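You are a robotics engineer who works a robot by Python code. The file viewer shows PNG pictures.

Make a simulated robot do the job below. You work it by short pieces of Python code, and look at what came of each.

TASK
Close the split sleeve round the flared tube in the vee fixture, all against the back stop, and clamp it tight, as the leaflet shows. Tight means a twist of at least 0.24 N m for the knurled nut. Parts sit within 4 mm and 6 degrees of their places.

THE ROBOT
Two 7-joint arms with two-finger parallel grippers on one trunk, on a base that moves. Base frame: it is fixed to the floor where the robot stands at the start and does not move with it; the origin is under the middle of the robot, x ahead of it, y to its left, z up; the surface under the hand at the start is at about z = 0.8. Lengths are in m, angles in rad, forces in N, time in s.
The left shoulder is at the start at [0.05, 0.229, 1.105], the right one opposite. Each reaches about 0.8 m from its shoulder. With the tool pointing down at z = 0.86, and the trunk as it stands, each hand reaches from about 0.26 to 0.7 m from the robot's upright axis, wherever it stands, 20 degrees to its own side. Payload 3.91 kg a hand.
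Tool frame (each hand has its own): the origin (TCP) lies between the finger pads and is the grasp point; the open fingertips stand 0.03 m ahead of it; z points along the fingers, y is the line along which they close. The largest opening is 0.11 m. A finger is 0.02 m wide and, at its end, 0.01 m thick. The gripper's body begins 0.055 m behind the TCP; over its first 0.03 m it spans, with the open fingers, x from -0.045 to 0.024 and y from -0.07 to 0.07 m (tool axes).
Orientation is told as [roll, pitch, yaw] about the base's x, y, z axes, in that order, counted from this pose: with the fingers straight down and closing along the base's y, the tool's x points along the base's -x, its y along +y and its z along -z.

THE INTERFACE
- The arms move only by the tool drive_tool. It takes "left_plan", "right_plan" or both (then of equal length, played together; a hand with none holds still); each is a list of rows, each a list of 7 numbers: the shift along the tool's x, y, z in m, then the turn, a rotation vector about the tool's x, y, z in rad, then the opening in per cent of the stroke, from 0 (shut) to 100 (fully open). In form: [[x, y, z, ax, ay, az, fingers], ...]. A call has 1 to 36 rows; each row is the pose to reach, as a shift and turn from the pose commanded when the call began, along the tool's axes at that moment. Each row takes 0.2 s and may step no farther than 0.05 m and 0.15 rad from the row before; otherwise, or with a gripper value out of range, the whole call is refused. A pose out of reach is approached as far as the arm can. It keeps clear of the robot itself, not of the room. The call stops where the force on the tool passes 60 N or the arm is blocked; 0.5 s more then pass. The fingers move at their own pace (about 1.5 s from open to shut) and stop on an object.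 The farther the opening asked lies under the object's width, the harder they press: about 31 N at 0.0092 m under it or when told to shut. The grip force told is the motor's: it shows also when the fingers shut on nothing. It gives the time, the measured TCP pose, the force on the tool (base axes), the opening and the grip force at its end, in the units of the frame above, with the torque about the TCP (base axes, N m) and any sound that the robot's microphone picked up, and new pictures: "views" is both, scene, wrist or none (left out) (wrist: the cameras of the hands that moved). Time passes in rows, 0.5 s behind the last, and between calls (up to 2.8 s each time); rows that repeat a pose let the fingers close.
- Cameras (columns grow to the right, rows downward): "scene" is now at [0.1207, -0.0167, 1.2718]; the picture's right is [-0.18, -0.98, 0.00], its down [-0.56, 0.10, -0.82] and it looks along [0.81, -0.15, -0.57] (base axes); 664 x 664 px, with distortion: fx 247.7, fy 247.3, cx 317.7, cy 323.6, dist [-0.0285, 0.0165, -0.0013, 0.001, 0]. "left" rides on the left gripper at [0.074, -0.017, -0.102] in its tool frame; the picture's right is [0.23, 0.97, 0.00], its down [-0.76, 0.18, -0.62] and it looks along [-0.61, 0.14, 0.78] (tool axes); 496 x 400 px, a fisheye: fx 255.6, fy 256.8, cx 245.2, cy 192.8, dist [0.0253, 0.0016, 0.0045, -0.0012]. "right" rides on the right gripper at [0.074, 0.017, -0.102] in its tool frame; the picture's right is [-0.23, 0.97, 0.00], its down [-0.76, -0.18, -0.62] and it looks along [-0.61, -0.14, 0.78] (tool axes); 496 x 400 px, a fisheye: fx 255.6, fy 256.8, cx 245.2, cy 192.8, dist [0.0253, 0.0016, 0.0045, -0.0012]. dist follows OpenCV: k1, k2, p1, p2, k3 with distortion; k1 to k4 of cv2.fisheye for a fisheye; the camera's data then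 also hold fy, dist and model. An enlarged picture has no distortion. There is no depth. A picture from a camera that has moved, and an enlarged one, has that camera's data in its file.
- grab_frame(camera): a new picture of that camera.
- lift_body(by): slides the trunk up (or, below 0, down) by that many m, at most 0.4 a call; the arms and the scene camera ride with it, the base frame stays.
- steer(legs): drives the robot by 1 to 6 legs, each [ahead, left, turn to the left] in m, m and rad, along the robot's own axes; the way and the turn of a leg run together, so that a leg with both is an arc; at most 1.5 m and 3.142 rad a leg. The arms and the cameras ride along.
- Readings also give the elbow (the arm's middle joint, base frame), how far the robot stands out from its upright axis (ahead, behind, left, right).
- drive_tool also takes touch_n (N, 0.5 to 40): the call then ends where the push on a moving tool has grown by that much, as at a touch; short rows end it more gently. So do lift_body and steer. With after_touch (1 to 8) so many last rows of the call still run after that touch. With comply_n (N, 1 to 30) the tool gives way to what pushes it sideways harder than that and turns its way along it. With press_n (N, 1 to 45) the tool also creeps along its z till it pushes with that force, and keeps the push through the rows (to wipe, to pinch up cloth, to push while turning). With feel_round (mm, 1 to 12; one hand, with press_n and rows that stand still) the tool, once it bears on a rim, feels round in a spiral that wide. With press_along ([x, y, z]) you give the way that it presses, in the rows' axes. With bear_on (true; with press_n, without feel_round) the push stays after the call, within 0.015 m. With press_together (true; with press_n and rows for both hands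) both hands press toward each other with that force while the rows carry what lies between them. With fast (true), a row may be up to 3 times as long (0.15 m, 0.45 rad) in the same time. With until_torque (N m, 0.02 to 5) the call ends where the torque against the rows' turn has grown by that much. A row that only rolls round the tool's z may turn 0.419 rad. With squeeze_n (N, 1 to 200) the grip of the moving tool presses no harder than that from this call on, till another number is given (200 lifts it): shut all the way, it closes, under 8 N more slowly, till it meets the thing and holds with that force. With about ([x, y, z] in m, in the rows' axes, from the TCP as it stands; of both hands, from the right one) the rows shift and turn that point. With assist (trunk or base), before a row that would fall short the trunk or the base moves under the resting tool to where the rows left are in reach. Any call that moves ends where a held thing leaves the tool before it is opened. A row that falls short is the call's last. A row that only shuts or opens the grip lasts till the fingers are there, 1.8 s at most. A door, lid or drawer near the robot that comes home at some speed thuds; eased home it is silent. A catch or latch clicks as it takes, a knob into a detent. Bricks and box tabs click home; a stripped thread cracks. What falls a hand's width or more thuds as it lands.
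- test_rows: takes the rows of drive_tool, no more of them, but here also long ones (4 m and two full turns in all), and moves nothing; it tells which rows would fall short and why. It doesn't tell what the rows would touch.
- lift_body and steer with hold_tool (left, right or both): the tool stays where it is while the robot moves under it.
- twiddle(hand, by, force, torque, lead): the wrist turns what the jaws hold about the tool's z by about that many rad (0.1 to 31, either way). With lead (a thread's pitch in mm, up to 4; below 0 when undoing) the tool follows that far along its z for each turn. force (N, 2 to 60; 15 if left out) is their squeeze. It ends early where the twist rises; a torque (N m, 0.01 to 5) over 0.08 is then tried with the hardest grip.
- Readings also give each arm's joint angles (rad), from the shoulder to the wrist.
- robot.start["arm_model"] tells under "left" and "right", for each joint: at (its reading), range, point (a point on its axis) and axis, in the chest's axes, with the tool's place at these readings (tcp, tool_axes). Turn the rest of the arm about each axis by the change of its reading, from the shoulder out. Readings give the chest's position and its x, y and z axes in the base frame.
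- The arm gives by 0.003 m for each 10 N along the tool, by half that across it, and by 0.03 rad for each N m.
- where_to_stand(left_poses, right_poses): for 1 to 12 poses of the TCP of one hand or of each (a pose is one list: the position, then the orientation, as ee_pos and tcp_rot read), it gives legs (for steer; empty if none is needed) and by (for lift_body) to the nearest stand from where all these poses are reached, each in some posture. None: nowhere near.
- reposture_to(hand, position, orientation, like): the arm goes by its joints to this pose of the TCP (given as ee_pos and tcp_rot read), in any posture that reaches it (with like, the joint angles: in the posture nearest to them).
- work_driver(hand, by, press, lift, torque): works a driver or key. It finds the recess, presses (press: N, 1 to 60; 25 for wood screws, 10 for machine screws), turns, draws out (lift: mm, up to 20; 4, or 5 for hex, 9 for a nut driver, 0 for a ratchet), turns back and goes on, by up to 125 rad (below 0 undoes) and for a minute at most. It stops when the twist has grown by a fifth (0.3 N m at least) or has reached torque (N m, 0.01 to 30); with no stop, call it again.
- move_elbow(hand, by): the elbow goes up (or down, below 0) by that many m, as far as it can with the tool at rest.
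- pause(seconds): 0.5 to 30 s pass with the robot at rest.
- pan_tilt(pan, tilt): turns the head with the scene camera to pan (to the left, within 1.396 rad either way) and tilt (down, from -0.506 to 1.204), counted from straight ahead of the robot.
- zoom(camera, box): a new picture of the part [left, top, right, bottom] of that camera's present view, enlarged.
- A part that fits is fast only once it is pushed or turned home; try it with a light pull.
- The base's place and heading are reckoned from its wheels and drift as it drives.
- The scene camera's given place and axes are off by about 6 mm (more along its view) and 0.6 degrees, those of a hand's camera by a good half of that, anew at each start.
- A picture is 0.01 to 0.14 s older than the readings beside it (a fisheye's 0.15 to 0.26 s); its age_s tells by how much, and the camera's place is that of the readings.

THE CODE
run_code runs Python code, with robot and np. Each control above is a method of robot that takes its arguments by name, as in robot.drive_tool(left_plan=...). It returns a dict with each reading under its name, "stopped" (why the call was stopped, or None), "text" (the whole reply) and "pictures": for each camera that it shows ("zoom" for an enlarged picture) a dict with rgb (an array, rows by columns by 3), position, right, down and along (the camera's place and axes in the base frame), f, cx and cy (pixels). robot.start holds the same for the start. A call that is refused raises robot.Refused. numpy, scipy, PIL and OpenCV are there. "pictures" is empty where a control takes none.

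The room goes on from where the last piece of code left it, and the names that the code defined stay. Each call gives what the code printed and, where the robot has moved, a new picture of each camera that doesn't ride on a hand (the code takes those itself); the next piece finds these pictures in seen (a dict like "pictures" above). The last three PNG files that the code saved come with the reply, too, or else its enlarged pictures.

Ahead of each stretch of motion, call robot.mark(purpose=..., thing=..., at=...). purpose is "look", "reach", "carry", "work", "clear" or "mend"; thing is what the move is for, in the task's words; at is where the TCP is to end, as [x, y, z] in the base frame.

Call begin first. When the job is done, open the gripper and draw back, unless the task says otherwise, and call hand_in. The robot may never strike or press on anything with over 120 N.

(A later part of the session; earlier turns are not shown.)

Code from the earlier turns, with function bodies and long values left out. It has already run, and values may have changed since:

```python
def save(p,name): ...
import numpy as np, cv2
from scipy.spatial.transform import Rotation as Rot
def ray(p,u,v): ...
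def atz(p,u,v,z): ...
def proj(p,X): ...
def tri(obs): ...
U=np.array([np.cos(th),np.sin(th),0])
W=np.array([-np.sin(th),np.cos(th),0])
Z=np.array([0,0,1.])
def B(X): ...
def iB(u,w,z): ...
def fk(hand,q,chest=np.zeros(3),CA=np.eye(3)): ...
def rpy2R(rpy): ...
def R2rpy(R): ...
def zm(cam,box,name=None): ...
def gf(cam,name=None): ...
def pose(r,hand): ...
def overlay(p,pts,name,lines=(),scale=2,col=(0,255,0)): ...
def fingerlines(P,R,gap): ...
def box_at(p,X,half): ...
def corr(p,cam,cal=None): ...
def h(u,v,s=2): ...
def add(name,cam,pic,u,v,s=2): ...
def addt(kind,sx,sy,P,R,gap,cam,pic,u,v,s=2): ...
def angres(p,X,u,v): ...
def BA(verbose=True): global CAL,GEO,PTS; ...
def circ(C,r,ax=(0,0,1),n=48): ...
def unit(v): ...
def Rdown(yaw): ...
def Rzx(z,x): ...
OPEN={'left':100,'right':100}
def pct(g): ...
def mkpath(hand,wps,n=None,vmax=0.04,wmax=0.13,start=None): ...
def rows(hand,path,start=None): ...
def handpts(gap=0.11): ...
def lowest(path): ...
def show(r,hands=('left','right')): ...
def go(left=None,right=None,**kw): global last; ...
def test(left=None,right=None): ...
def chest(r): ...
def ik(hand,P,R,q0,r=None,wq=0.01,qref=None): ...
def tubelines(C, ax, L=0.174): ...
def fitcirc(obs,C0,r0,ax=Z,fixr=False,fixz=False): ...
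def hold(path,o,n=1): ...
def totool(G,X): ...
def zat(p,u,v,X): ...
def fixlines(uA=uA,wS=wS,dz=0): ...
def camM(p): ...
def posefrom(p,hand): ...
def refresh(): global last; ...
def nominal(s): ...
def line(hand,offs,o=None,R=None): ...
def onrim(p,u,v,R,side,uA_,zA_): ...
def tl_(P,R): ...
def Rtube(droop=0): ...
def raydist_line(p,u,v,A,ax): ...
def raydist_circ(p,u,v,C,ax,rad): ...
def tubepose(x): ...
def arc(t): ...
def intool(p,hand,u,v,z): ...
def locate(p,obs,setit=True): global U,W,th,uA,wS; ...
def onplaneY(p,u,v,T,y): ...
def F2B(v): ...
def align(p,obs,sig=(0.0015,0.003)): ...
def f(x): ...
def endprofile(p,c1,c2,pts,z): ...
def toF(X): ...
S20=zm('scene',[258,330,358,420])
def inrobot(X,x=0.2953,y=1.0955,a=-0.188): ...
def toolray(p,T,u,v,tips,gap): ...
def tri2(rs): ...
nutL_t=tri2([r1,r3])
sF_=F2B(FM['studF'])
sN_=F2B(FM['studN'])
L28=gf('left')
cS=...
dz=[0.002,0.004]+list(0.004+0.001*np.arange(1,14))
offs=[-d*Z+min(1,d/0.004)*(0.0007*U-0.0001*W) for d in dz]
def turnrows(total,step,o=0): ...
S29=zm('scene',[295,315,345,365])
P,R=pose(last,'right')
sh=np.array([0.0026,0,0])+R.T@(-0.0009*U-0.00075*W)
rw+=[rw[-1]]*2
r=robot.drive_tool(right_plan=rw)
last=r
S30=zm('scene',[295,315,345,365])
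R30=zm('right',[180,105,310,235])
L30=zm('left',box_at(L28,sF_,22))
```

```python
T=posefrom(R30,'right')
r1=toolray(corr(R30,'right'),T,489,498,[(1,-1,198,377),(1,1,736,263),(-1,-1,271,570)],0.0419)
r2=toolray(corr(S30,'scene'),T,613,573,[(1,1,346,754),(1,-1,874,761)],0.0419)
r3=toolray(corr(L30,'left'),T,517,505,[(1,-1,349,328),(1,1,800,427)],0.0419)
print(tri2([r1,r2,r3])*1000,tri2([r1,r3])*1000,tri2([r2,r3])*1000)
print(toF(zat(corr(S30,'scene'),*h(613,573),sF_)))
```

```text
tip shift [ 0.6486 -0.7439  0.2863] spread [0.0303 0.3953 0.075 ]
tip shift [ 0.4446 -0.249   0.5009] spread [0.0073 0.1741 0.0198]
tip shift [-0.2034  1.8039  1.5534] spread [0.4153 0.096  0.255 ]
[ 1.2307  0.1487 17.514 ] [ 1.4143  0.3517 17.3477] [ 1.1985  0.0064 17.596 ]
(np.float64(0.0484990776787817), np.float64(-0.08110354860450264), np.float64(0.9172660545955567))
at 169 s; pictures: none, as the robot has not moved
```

```python
r=robot.drive_tool(right_plan=[[0.001,0.0001,0,0,0,0,34]]);last=r
r=robot.twiddle(hand='right',by=24.0,force=12,torque=0.05,lead=1.25);last=r;show(r,['right'])
S31=zm('scene',[295,315,345,365]);overlay(corr(S31,'scene'),[],'b.png')
L31=zm('left',box_at(L28,sF_,22));overlay(L31,[],'c.png')
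```

```text
stopped: None clock 248.1
right B [0.591  1.152  0.9313] rpy [ 0.004  -0.004   3.2079] F [1.2, 0.3, -0.6] T [0.03, -0.04, 0.01] gap 0.0481 grip 0.1 q [1.614, 0.108, -1.593, 1.108, -1.524, 1.58, 0.939]
['left_mean force: [-0.18, 0.18, -0.64]', 'right_mean force: [0.02, 0.02, 0.2]', 'fingers rolled: 19.844', 'strokes: 8']
at 248 s; pictures: scene, b.png, c.png
```

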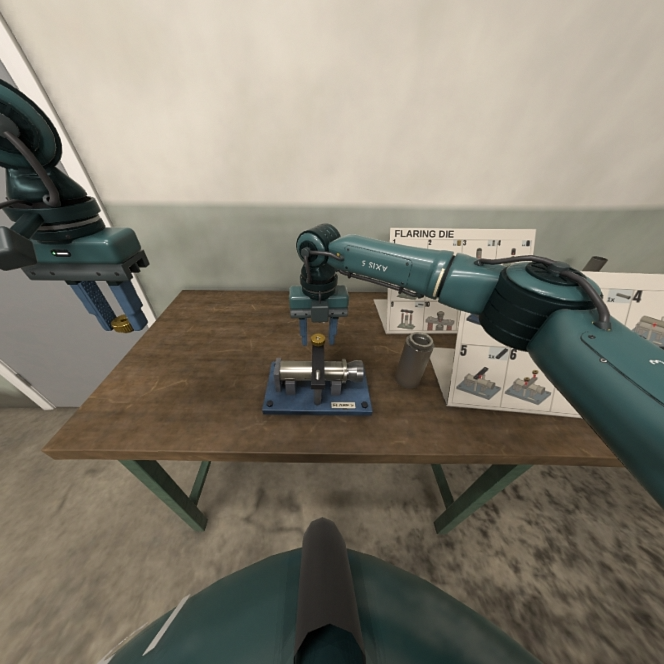

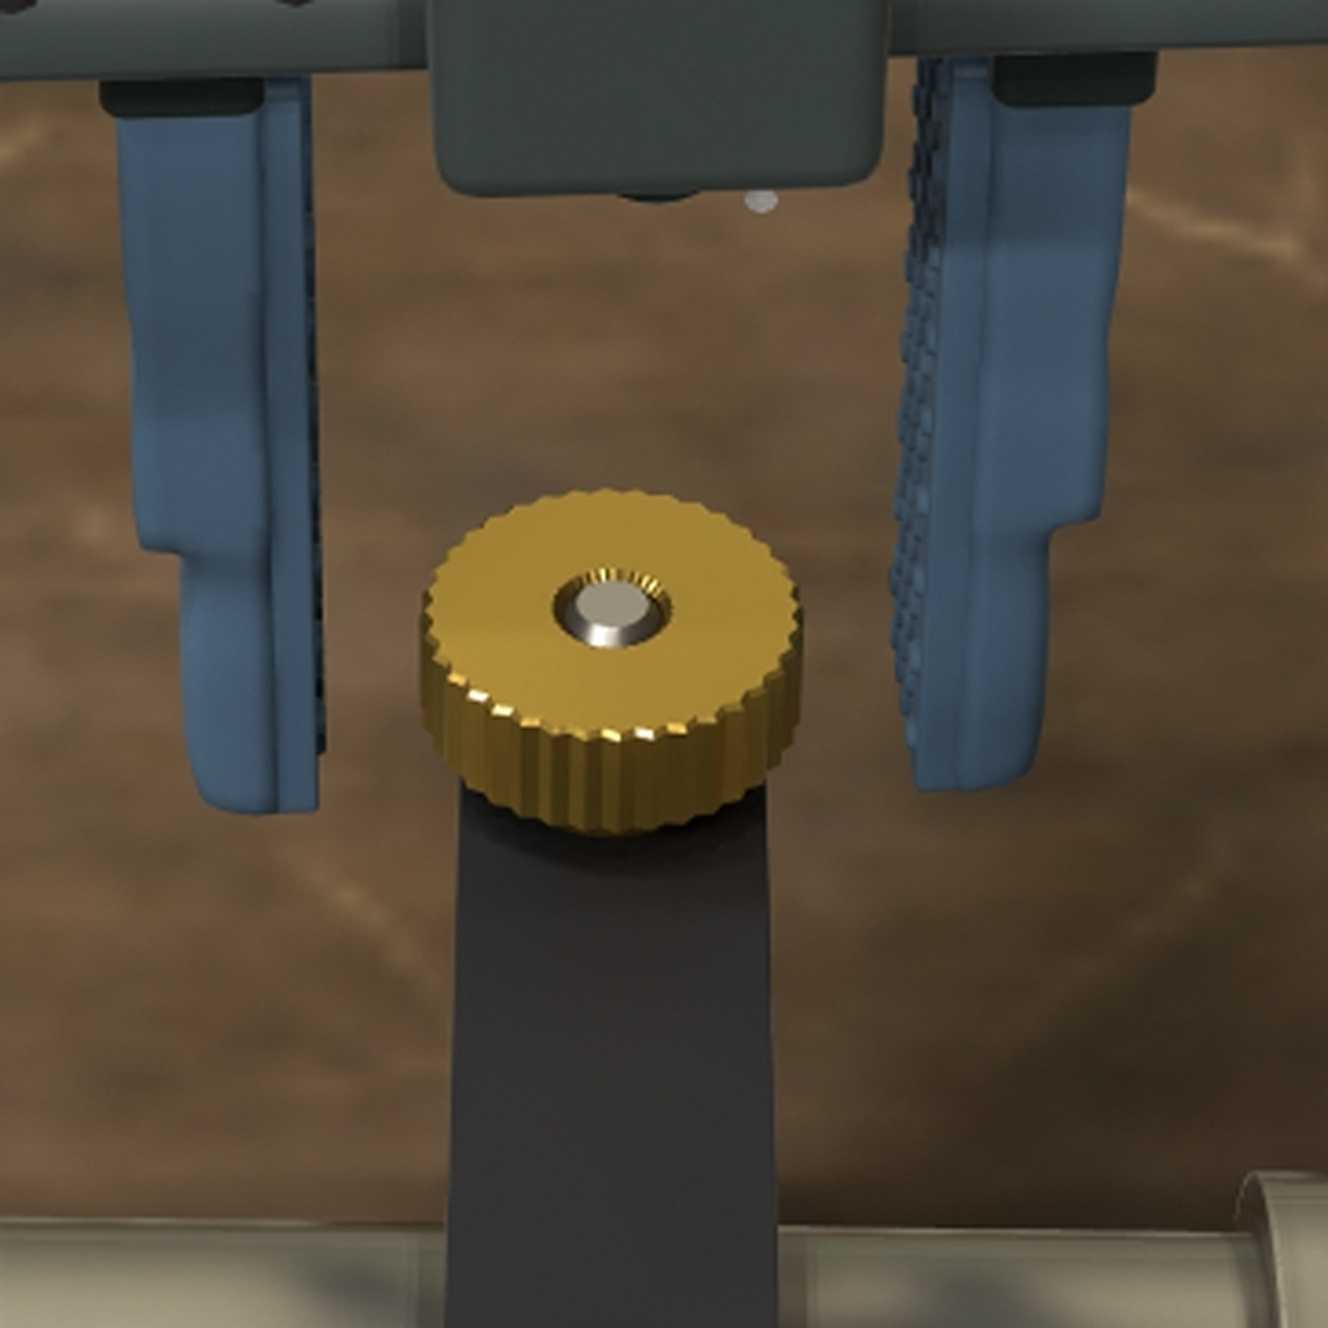

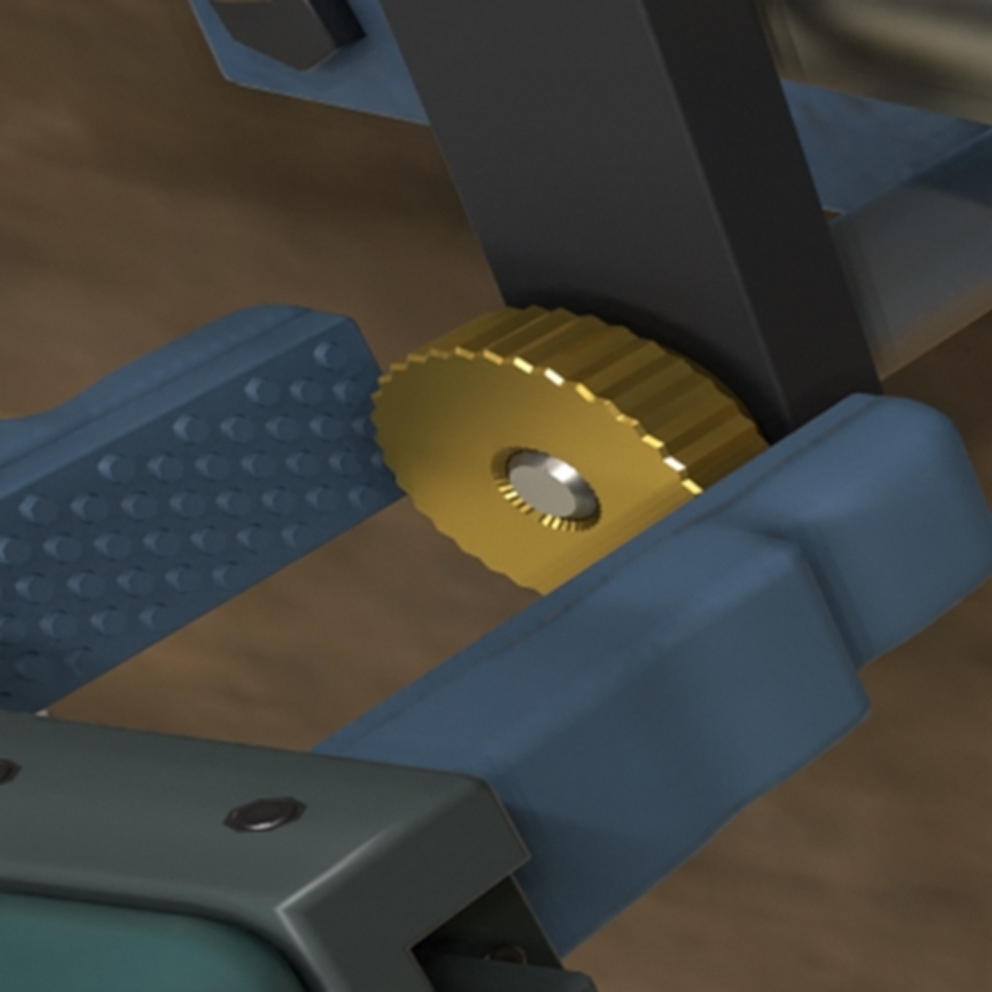

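```python
print(r['text'][-700:])
print(toF(zat(corr(S31,'scene'),*h(612,608),sF_)),toF(zat(corr(S31,'scene'),*h(612,603),sF_)))
c=corr(S20,'scene')
# strap top from the hole rims on the stud axes (picture S30 has the far one hidden; use S28)
for n,(u,v),X in (('far',(636,560),sF_),('near',(636,1026),sN_)): print(n,toF(zat(cS,*h(u,v),X)))
```

```text
2.339]
left_elbow: [0.6146, 1.5237, 1.2475]
right_ee_pos: [0.8517, 0.9752, 0.9313]
right_tcp_rot: [0.004, -0.004, 2.964]
right_contact_force: [1.2, 0.3, -0.6]
right_mean force: [0.02, 0.02, 0.2]
right_torque: [0.03, -0.04, 0.01]
right_finger_gap: 0.0481
right_grip_force: 0.1
right_joint angles: [1.614, 0.108, -1.593, 1.108, -1.524, 1.58, 0.939]
right_elbow: [0.6198, 0.7847, 1.119]
trunk travel left (down, up): [-0.326, 0.177]
robot x, y, heading: [0.3274, 1.1049, -0.24]
stands out: [0.64, 0.295, 0.547, 0.304]
chest position: [0.3284, 1.1038, 1.1053]
chest axes: [[0.9715, -0.2369, 0.0], [0.2369, 0.9715, 0.0], [0.0001, 0.0, 1.0]]
head pan, tilt: [0.002, 0.649]
fingers rolled: 19.844
strokes: 8
(np.float64(0.04849864473806009), np.float64(-0.08115407965872157), np.float64(0.9133690841442783)) (np.float64(0.04849871598218802), np.float64(-0.08114629135287266), np.float64(0.9139161611721104))
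far (np.float64(0.04849895833950668), np.float64(-0.08113142052442157), np.float64(0.8949208475148409))
near (np.float64(-0.04850699127139818), np.float64(-0.08159316189559962), np.float64(0.8952698069076216))
at 248 s; pictures: none, as the robot has not moved
```

```python
print(OPEN)
print(last['text'])
z1=zm('scene',[285,305,355,400])
```

```text
{'left': np.float64(0.0), 'right': 38}
clock: 248.1
left_ee_pos: [0.7818, 1.2758, 1.0804]
left_tcp_rot: [0.0, -0.008, -0.228]
left_contact_force: [-0.3, -0.9, -1.4]
left_mean force: [-0.18, 0.18, -0.64]
left_torque: [0.0, 0.01, 0.01]
left_finger_gap: 0.0308
left_grip_force: 30.9
left_joint angles: [2.468, 0.967, -2.15, 1.892, -1.068, 1.613, -2.339]
left_elbow: [0.6146, 1.5237, 1.2475]
right_ee_pos: [0.8517, 0.9752, 0.9313]
right_tcp_rot: [0.004, -0.004, 2.964]
right_contact_force: [1.2, 0.3, -0.6]
right_mean force: [0.02, 0.02, 0.2]
right_torque: [0.03, -0.04, 0.01]
right_finger_gap: 0.0481
right_grip_force: 0.1
right_joint angles: [1.614, 0.108, -1.593, 1.108, -1.524, 1.58, 0.939]
right_elbow: [0.6198, 0.7847, 1.119]
trunk travel left (down, up): [-0.326, 0.177]
robot x, y, heading: [0.3274, 1.1049, -0.24]
stands out: [0.64, 0.295, 0.547, 0.304]
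chest position: [0.3284, 1.1038, 1.1053]
chest axes: [[0.9715, -0.2369, 0.0], [0.2369, 0.9715, 0.0], [0.0001, 0.0, 1.0]]
head pan, tilt: [0.002, 0.649]
fingers rolled: 19.844
strokes: 8
at 248 s; pictures: 282_zoom.png
```

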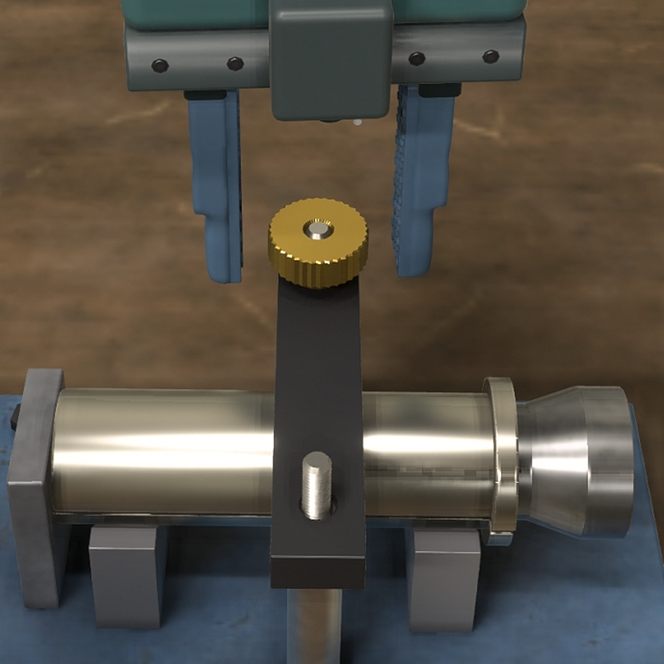

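```python
robot.mark(purpose='work',thing='far knurled nut',at=[float(x) for x in iB(0.591,1.152,0.930)])
r=robot.twiddle(hand='right',by=5.0,force=15,torque=0.05,lead=1.25); last=r
show(r,['right']); 
z1=zm('scene',[285,305,355,400])
```

```text
stopped: the twist at the wrist rose to the torque asked for clock 274.5
right B [0.5911 1.1519 0.9298] rpy [-0.002  -0.009  -1.6311] F [0.2, -0.1, 0.1] T [0.03, -0.02, 0.03] gap 0.0482 grip 0.1 q [1.602, 0.108, -1.573, 1.112, -1.546, 1.593, -0.503]
['left_mean force: [-0.04, -0.19, -0.93]', 'right_mean force: [0.11, 0.03, 0.02]', 'fingers rolled: 2.513', 'strokes: 4']
at 275 s; pictures: scene, 284_zoom.png
```

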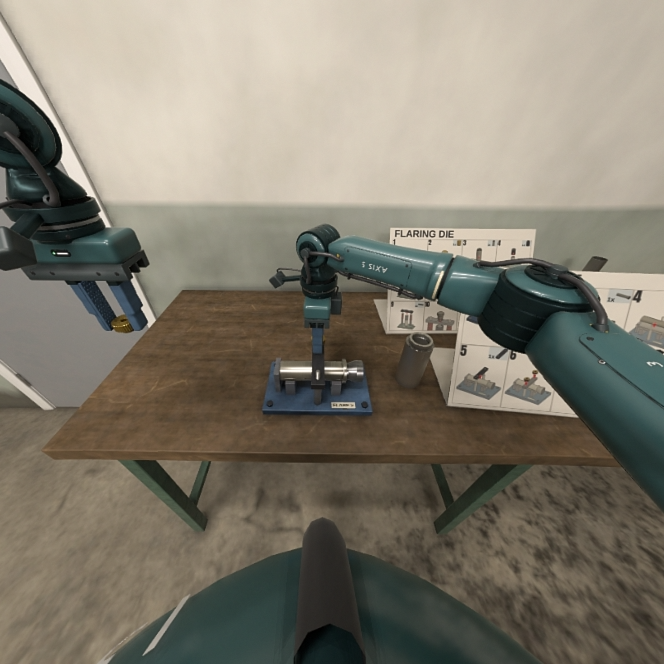

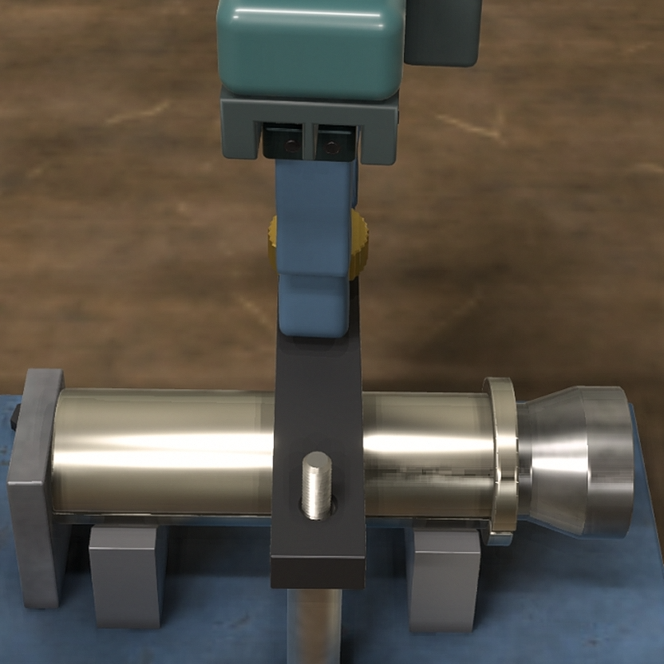

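```python
OPEN['right']=44
PR,RR=pose(last,'right')
pr=mkpath('right',[(PR+Z*0.045,RR,44),(iB(0.555,1.09,1.03),RR,44),(iB(0.46,0.90,1.07),RR,44)],n=16)
pr=hold(pr,44,20)
yH=4.5
RH=Rdown(yH)
PH=sN_+Z*(0.006+0.036)-RH@np.array([nutL_t[0],0,0])
bH=B(PH)
pl=mkpath('left',[(iB(0.475,1.29,1.04),Rdown(2.0),0),(iB(bH[0],bH[1]+0.015,0.985),Rdown(3.7),0),(PH,RH,0)],n=34)
pl=hold(pl,0,2)
test(left=pl,right=pr)
for i in range(0,36,2): print(i,B(pl[i][0]).round(3),B(pr[i][0]).round(3))
rl=np.array(rows('left',pl));print(rl[::3].round(3))
print(max(Rot.from_matrix(pl[i][1].T@pl[i+1][1]).magnitude() for i in range(35)))
print(robot.start['arm_model']['left'])
```

```text
left hand would fall short: row 24, 25, 26, 27, 28, 29, 30, 31, 32, 33, 34, 35, 36 (row 24: joint 7 at its end (1 is at the shoulder); short by 0.005 m and 1.868 rad; another posture of the arm reaches the last pose; with assist the robot looks for a place from which the rows are in reach)
0 [0.451 1.424 1.08 ] [0.591 1.152 0.938]
2 [0.454 1.408 1.076] [0.591 1.152 0.979]
4 [0.458 1.389 1.071] [0.572 1.121 1.014]
6 [0.461 1.37  1.066] [0.549 1.078 1.035]
8 [0.465 1.35  1.06 ] [0.527 1.038 1.049]
10 [0.468 1.331 1.054] [0.506 0.995 1.06 ]
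12 [0.471 1.311 1.047] [0.483 0.949 1.067]
14 [0.475 1.292 1.041] [0.464 0.908 1.07 ]
16 [0.478 1.27  1.033] [0.46 0.9  1.07]
18 [0.483 1.247 1.025] [0.46 0.9  1.07]
20 [0.487 1.223 1.016] [0.46 0.9  1.07]
22 [0.491 1.2   1.006] [0.46 0.9  1.07]
24 [0.493 1.182 0.996] [0.46 0.9  1.07]
26 [0.495 1.169 0.986] [0.46 0.9  1.07]
28 [0.495 1.162 0.977] [0.46 0.9  1.07]
30 [0.496 1.156 0.966] [0.46 0.9  1.07]
32 [0.495 1.153 0.958] [0.46 0.9  1.07]
34 [0.495 1.153 0.956] [0.46 0.9  1.07]
[[-0.    -0.003  0.001 -0.     0.    -0.042  0.   ]
 [-0.005 -0.029  0.007 -0.001  0.001 -0.42   0.   ]
 [-0.009 -0.057  0.014 -0.003  0.002 -0.841  0.   ]
 [-0.014 -0.087  0.023 -0.004  0.002 -1.261  0.   ]
 [-0.019 -0.116  0.033 -0.005  0.003 -1.682  0.   ]
 [-0.023 -0.146  0.044 -0.006  0.004 -2.102  0.   ]
 [-0.029 -0.181  0.056 -0.008  0.002 -2.522  0.   ]
 [-0.034 -0.216  0.07  -0.009  0.001 -2.943  0.   ]
 [-0.038 -0.245  0.084  0.009  0.001  2.92   0.   ]
 [-0.04  -0.262  0.099  0.007  0.002  2.5    0.   ]
 [-0.04  -0.272  0.114  0.006  0.004  2.079  0.   ]
 [-0.039 -0.274  0.125  0.005  0.004  1.799  0.   ]]
0.14012970894545526
{'at': [1.72124, 0.43686, -1.38474, 1.6366, -1.41529, 1.80816, -1.91044], 'range': [[-1.15192, 2.96706], [-0.40143, 2.56563], [-2.56563, 2.56563], [0.03491, 2.51327], [-2.86234, 2.86234], [-2.00713, 2.00713], [-3.00197, 3.00197]], 'point': [[0.05, 0.1646, 0.0], [0.05, 0.229, 0.0], [0.1333, 0.2683, 0.0126], [0.3354, 0.3423, 0.047], [0.3848, 0.2616, 0.0727], [0.4508, 0.0747, 0.1207], [0.4509, 0.0747, 0.0657]], 'axis': [[0.0, -1.0, 0.0], [-0.1499, 0.0, 0.9887], [-0.8959, -0.423, -0.1358], [0.2246, -0.1676, -0.9599], [-0.3236, 0.9164, -0.2357], [0.9428, 0.3332, 0.0012], [-0.0013, 0.0001, 1.0]], 'slides': [False, False, False, False, False, False, False], 'tcp': [0.4511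, 0.0747, -0.0693], 'tool_axes': [[-1.0, -0.0001, -0.0013], [-0.0001, 1.0, -0.0001], [0.0013, -0.0001, -1.0]]}
at 275 s; pictures: scene
```

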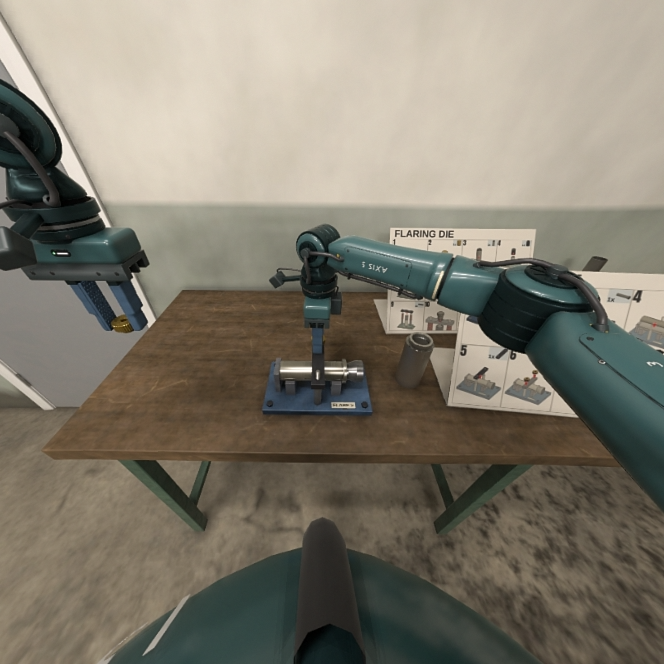

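```python
def unwrap_rows(rs):
    rs=np.array(rs,float);prev=np.zeros(3)
    for r_ in rs:
        v=r_[3:6].copy();n=np.linalg.norm(v)
        if n>1e-6:
            c=[v/n*(n+2*np.pi*k) for k in(-2,-1,0,1)]
            v=min(c,key=lambda x:np.linalg.norm(x-prev))
        r_[3:6]=v;prev=v
    return rs.tolist()
_rows0=rows
def rows(hand,path): return unwrap_rows(_rows0(hand,path))
rl=np.array(rows('left',pl));print(rl[::3].round(3))
test(left=pl,right=pr)
```

```text
[[-0.    -0.003  0.001 -0.     0.    -0.042  0.   ]
 [-0.005 -0.029  0.007 -0.001  0.001 -0.42   0.   ]
 [-0.009 -0.057  0.014 -0.003  0.002 -0.841  0.   ]
 [-0.014 -0.087  0.023 -0.004  0.002 -1.261  0.   ]
 [-0.019 -0.116  0.033 -0.005  0.003 -1.682  0.   ]
 [-0.023 -0.146  0.044 -0.006  0.004 -2.102  0.   ]
 [-0.029 -0.181  0.056 -0.008  0.002 -2.522  0.   ]
 [-0.034 -0.216  0.07  -0.009  0.001 -2.943  0.   ]
 [-0.038 -0.245  0.084 -0.01  -0.001 -3.363  0.   ]
 [-0.04  -0.262  0.099 -0.011 -0.004 -3.783  0.   ]
 [-0.04  -0.272  0.114 -0.013 -0.007 -4.204  0.   ]
 [-0.039 -0.274  0.125 -0.013 -0.011 -4.484  0.   ]]
every row is in reach
at 275 s; pictures: scene
```

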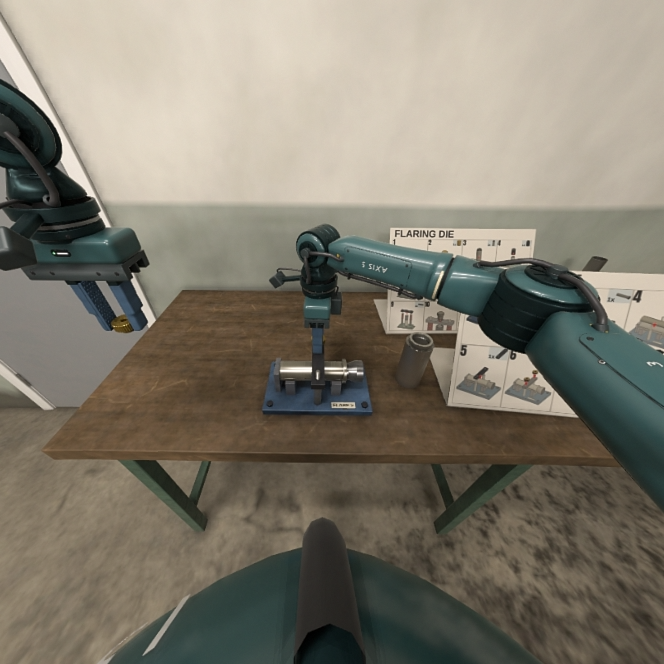

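```python
robot.mark(purpose='carry',thing='near knurled nut',at=[float(x) for x in PH])
r=go(left=pl,right=pr)
zs=zm('scene',[285,315,355,400])
gl=gf('left')
zl=zm('left',box_at(gl,sN_+Z*0.008,60))
print(B(sN_),B(PH))
```

```text
stopped: None clock 281.8
left B [0.4954 1.1533 0.9564] rpy [-0.001  -0.006  -1.7831] F [-0.2, -0.3, -0.9] T [0.04, -0.01, -0.03] gap 0.0308 grip 30.7 q [2.262, 0.019, -2.32, 1.585, -0.733, 1.018, 2.388]
right B [0.4599 0.9001 1.0705] rpy [-0.002  -0.009  -1.6311] F [-0.3, 0.2, -1.3] T [-0.04, 0.0, 0.01] gap 0.0482 grip 0.1 q [1.944, 0.983, -1.524, 1.888, -1.258, 1.848, -0.553]
['left_mean force: [-0.18, 0.05, -0.88]', 'right_mean force: [0.06, -0.12, -0.06]', "left joints allow a turn about the tool's z of: [5.585, -0.873]", "right joints allow a turn about the tool's z of: [3.665, -2.443]"]
[0.4949 1.1523 0.9141] [0.4951 1.1532 0.9561]
at 282 s; pictures: scene, 291_zoom.png, 293_zoom.png
```

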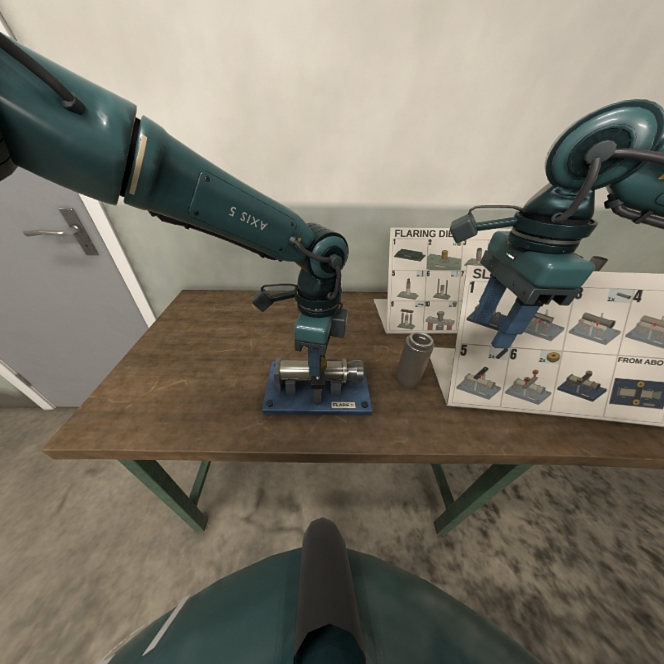

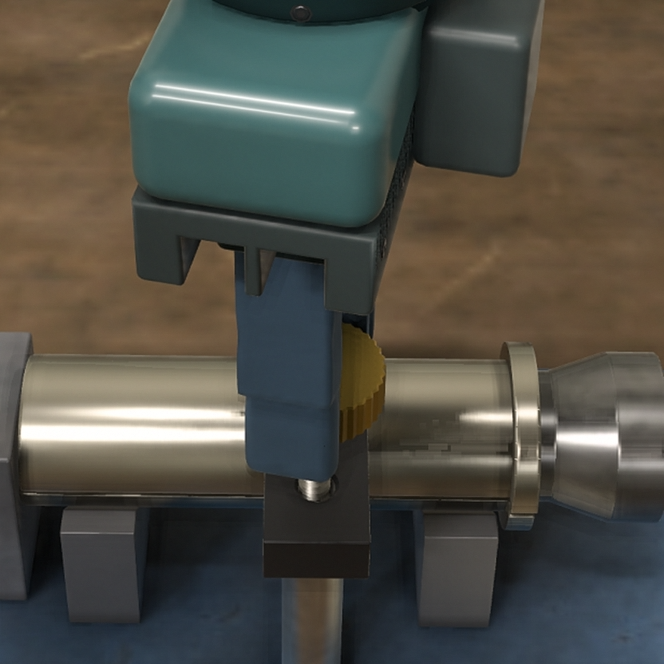

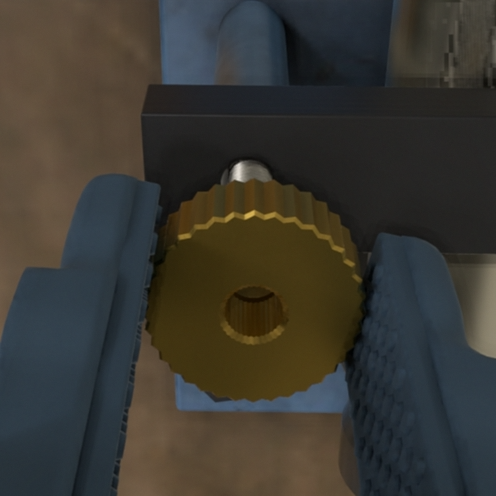

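```python
TL=pose(last,'left')
zlc=corr(zl,'left');zsc=corr(zs,'scene')
nt=TL[0]+TL[1]@nutL_t
print('nut top predicted',B(nt))
# hand camera: nut bore on top face, stud at the strap's top
Xn=atz(zlc,255,315,nt[2]);print('nut bore from hand cam',B(Xn))
def circ(C,r,n=40): a=np.linspace(0,2*np.pi,n);return C+r*(np.outer(np.cos(a),U)+np.outer(np.sin(a),W))
L=[circ(nt,0.016),circ(nt,0.004),circ(sN_,0.004),circ(sN_-Z*0.019,0.004),circ(sN_-Z*0.019,0.0055)]
overlay(zlc,[],'a.png',L);overlay(zsc,[],'b.png',L+[circ(nt-Z*0.011,0.016)])
```

```text
nut top predicted [0.495  1.1523 0.9378]
nut bore from hand cam [0.4937 1.1515 0.9378]
at 282 s; pictures: a.png, b.png
```

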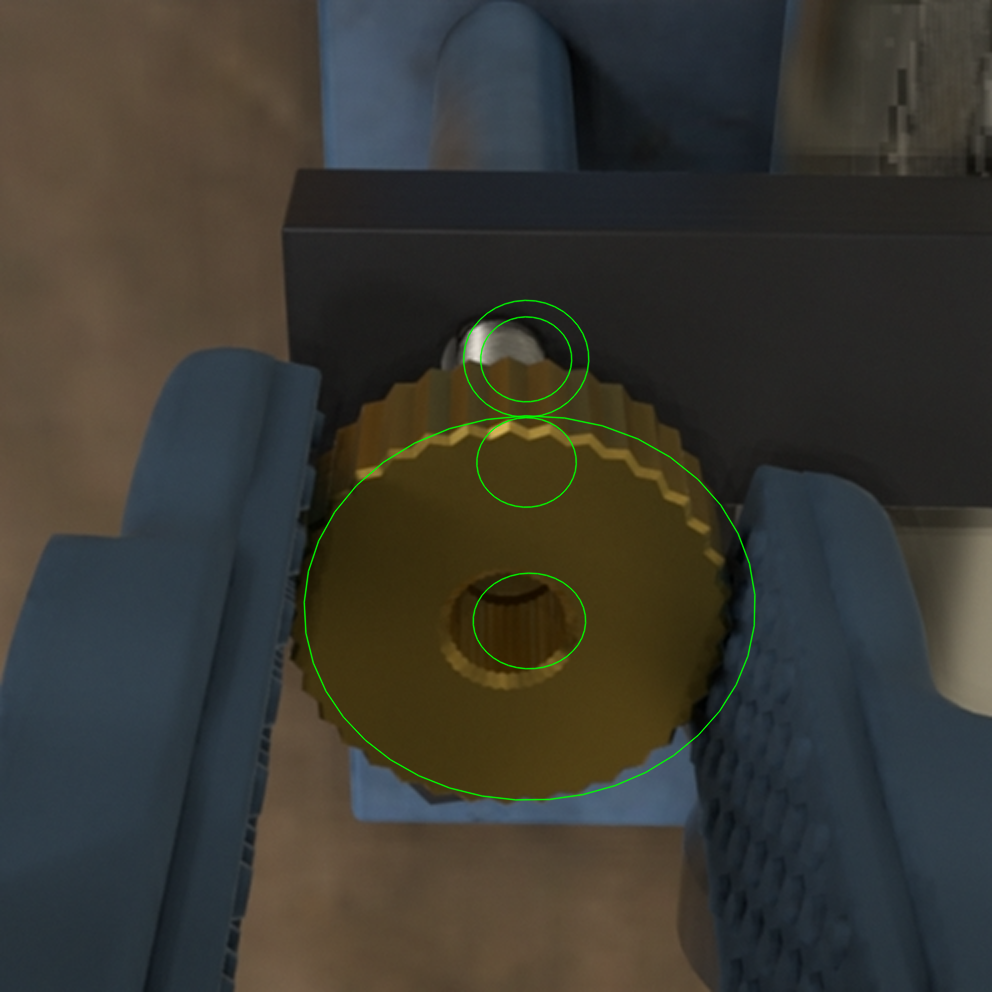

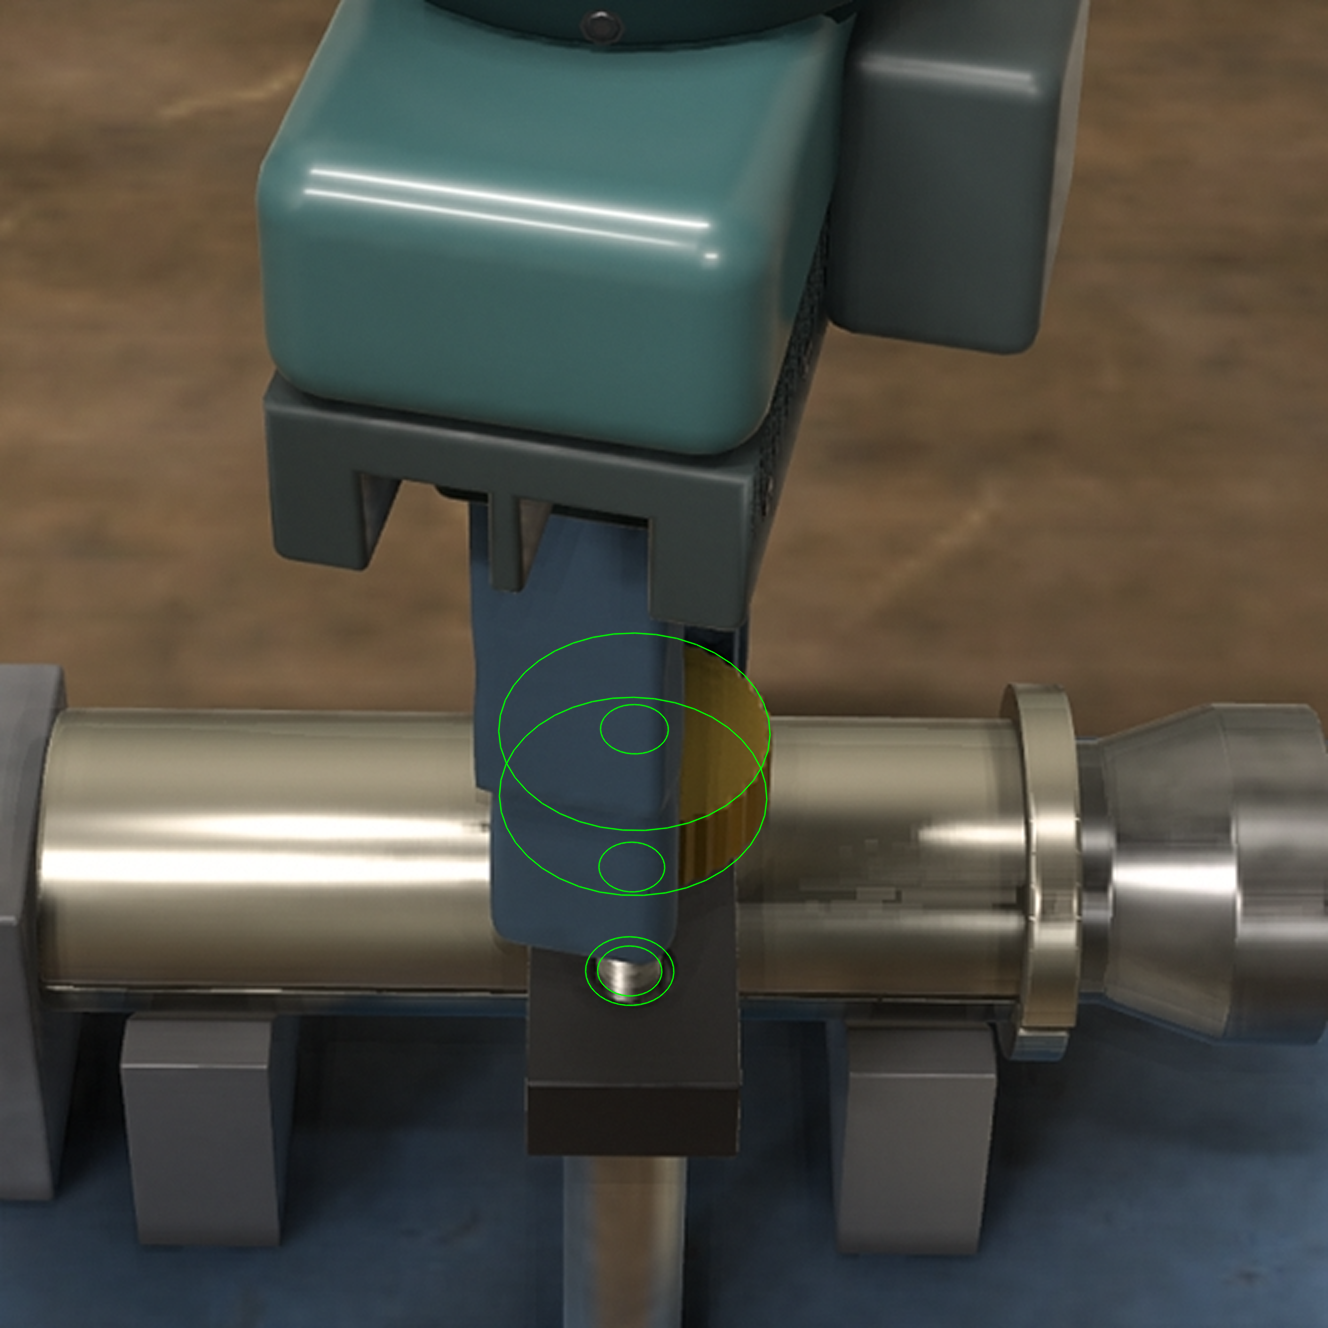

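```python
P0,R0=pose(last,'left')
robot.mark(purpose='carry',thing='near knurled nut',at=[float(x) for x in P0-U*0.0006-Z*0.02])
offs=[-U*0.0006-Z*d for d in np.arange(0.002,0.0221,0.002)]
r=go(left=line('left',offs),touch_n=4)
zs=zm('scene',[285,315,355,400])
```

```text
stopped: stopped in row 11 (left hand): the force on the tool changed by as much as was asked; the commanded pose now lies on the row's line, as far along as the tool got clock 284.7
left B [0.4952 1.1532 0.9388] rpy [-0.003  -0.004  -1.7851] F [0.7, 0.0, 1.5] T [-0.01, -0.03, -0.04] gap 0.0307 grip 31.1 q [2.231, 0.007, -2.34, 1.593, -0.754, 0.974, 2.398]
["left joints allow a turn about the tool's z of: [5.585, -0.873]", "stopped in row 11 (left hand): the force on the tool changed by as much as was asked; the commanded pose now lies on the row's line, as far along as the tool got"]
at 285 s; pictures: scene, 296_zoom.png
```

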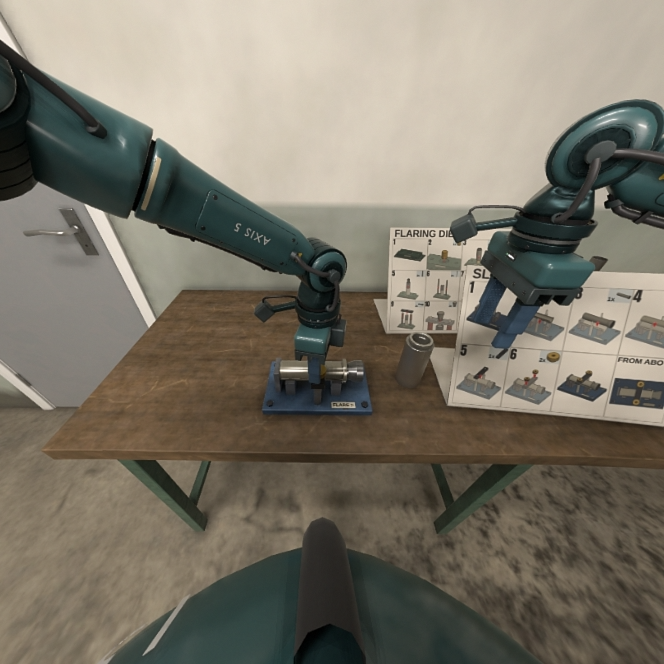

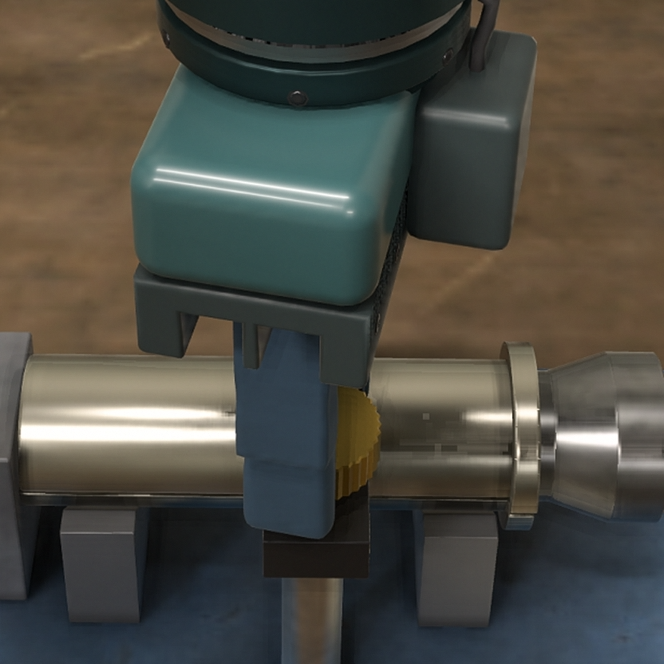

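```python
P0,R0=pose(last,'left')
robot.mark(purpose='work',thing='near knurled nut',at=[float(x) for x in P0-Z*0.002])
r=robot.drive_tool(left_plan=turnrows(5.2,0.3),press_n=5,about=[float(nutL_t[0]),0,0.03],until_torque=0.15);last=r
show(r,['left'])
zs=zm('scene',[285,315,355,400])
gl=gf('left')
zl=zm('left',box_at(gl,sN_+Z*0.004,60))
```

```text
stopped: None clock 288.8
left B [0.4934 1.1525 0.9371] rpy [ 0.      0.004  -0.7071] F [-2.5, 1.8, 4.9] T [-0.01, 0.02, 0.02] gap 0.0307 grip 30.7 q [1.749, 0.244, -1.723, 1.595, -1.396, 1.463, -2.525]
["left joints allow a turn about the tool's z of: [0.349, -5.934]"]
at 289 s; pictures: scene, 299_zoom.png, 301_zoom.png
```

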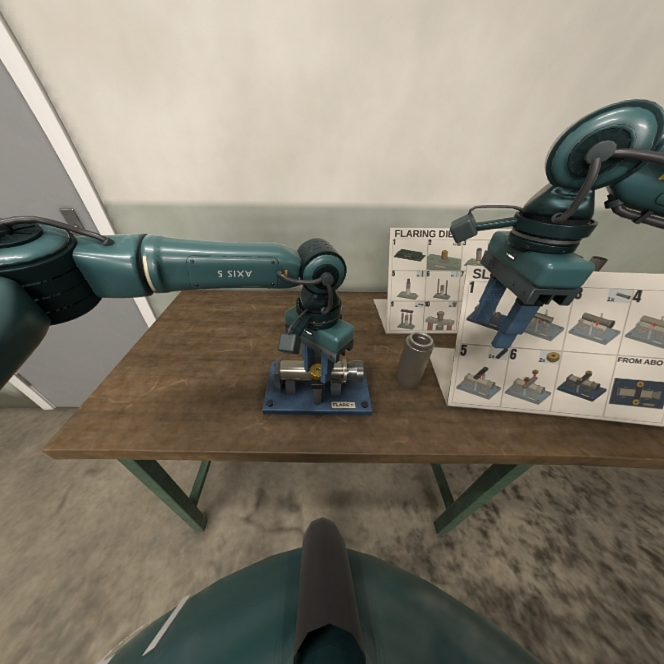

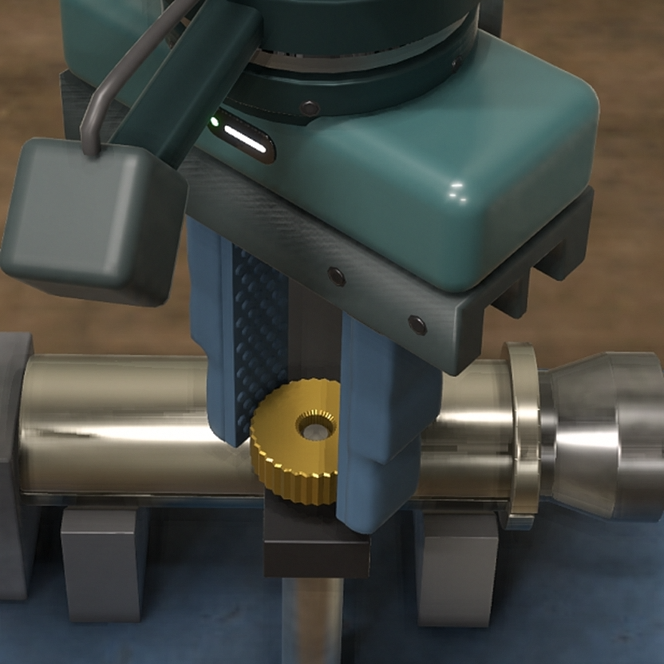

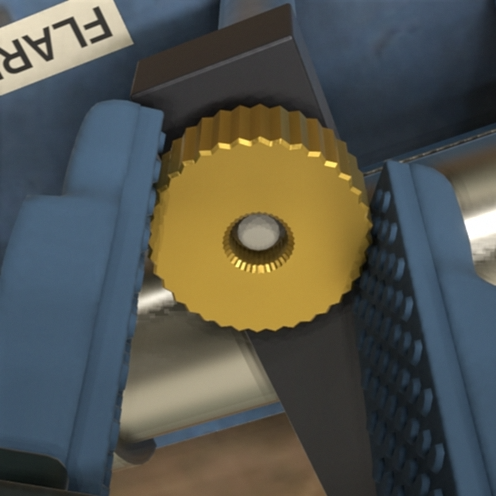

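```python
robot.mark(purpose='work',thing='near knurled nut',at=[float(x) for x in iB(0.494,1.152,0.930)])
r=robot.twiddle(hand='left',by=31,force=15,torque=0.33,lead=1.25); last=r
show(r,['left']); 
z1=zm('scene',[285,315,355,400])
gl=gf('left')
zl=zm('left',box_at(gl,sN_,70))
```

```text
stopped: None clock 357.0
left B [0.494  1.1519 0.9332] rpy [ 0.009   0.015  -0.7111] F [0.0, 0.1, 0.3] T [-0.04, 0.0, 0.0] gap 0.0481 grip 0.0 q [1.566, 0.237, -1.51, 1.583, -1.574, 1.649, -2.512]
['left_mean force: [-0.27, -0.09, 0.24]', 'right_mean force: [-0.25, 0.23, -0.17]', 'fingers rolled: 18.85', 'strokes: 7']
at 357 s; pictures: scene, 304_zoom.png, 306_zoom.png
```

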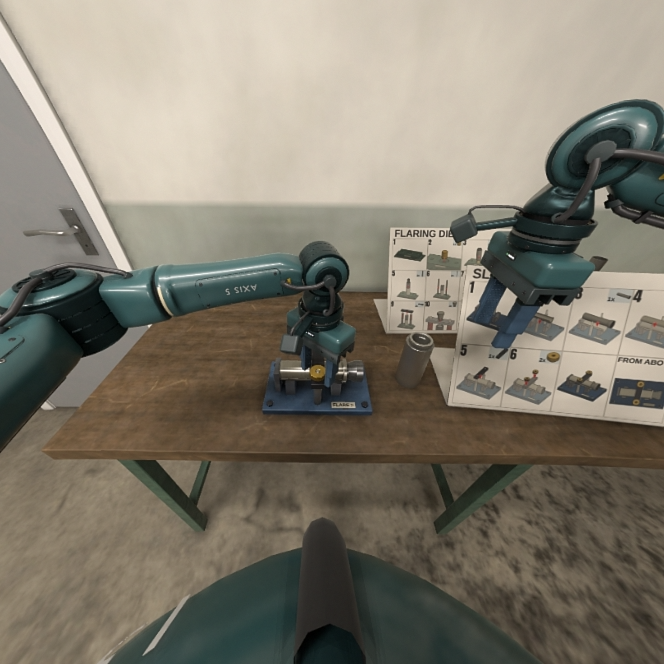

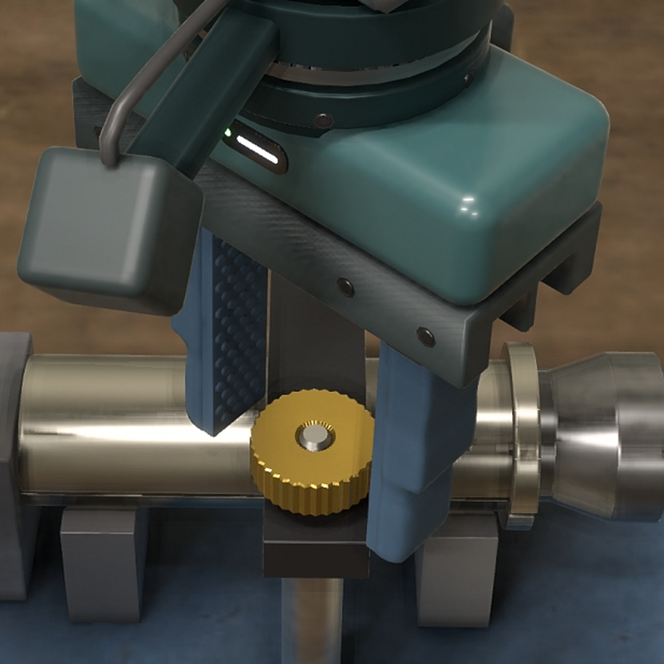

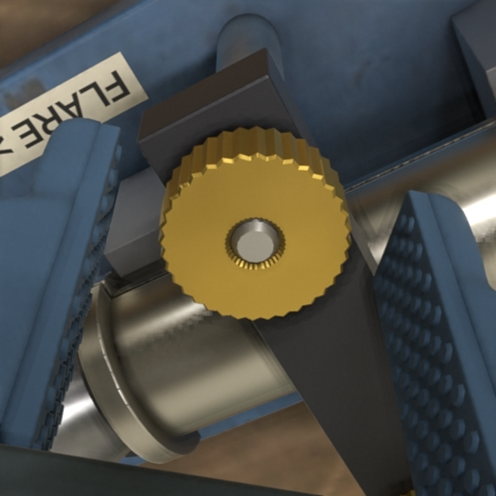

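```python
robot.mark(purpose='work',thing='near knurled nut',at=[float(x) for x in iB(0.494,1.152,0.931)])
r=robot.twiddle(hand='left',by=20,force=15,torque=0.33,lead=1.25); last=r
show(r,['left']); 
z1=zm('scene',[285,315,355,400])
gl=gf('left')
zl=zm('left',box_at(gl,sN_,70))
```

```text
stopped: the twist at the wrist rose to the torque asked for clock 404.7
left B [0.4957 1.1532 0.933 ] rpy [ 0.001  -0.009   1.4389] F [-0.5, -0.4, -0.6] T [0.0, 0.01, -0.03] gap 0.0485 grip 0.1 q [1.545, 0.244, -1.484, 1.592, -1.597, 1.66, -0.363]
['left_mean force: [0.26, 0.06, -0.02]', 'right_mean force: [0.35, 0.15, 0.03]', 'fingers rolled: 7.278', 'strokes: 5']
at 405 s; pictures: scene, 309_zoom.png, 311_zoom.png
```

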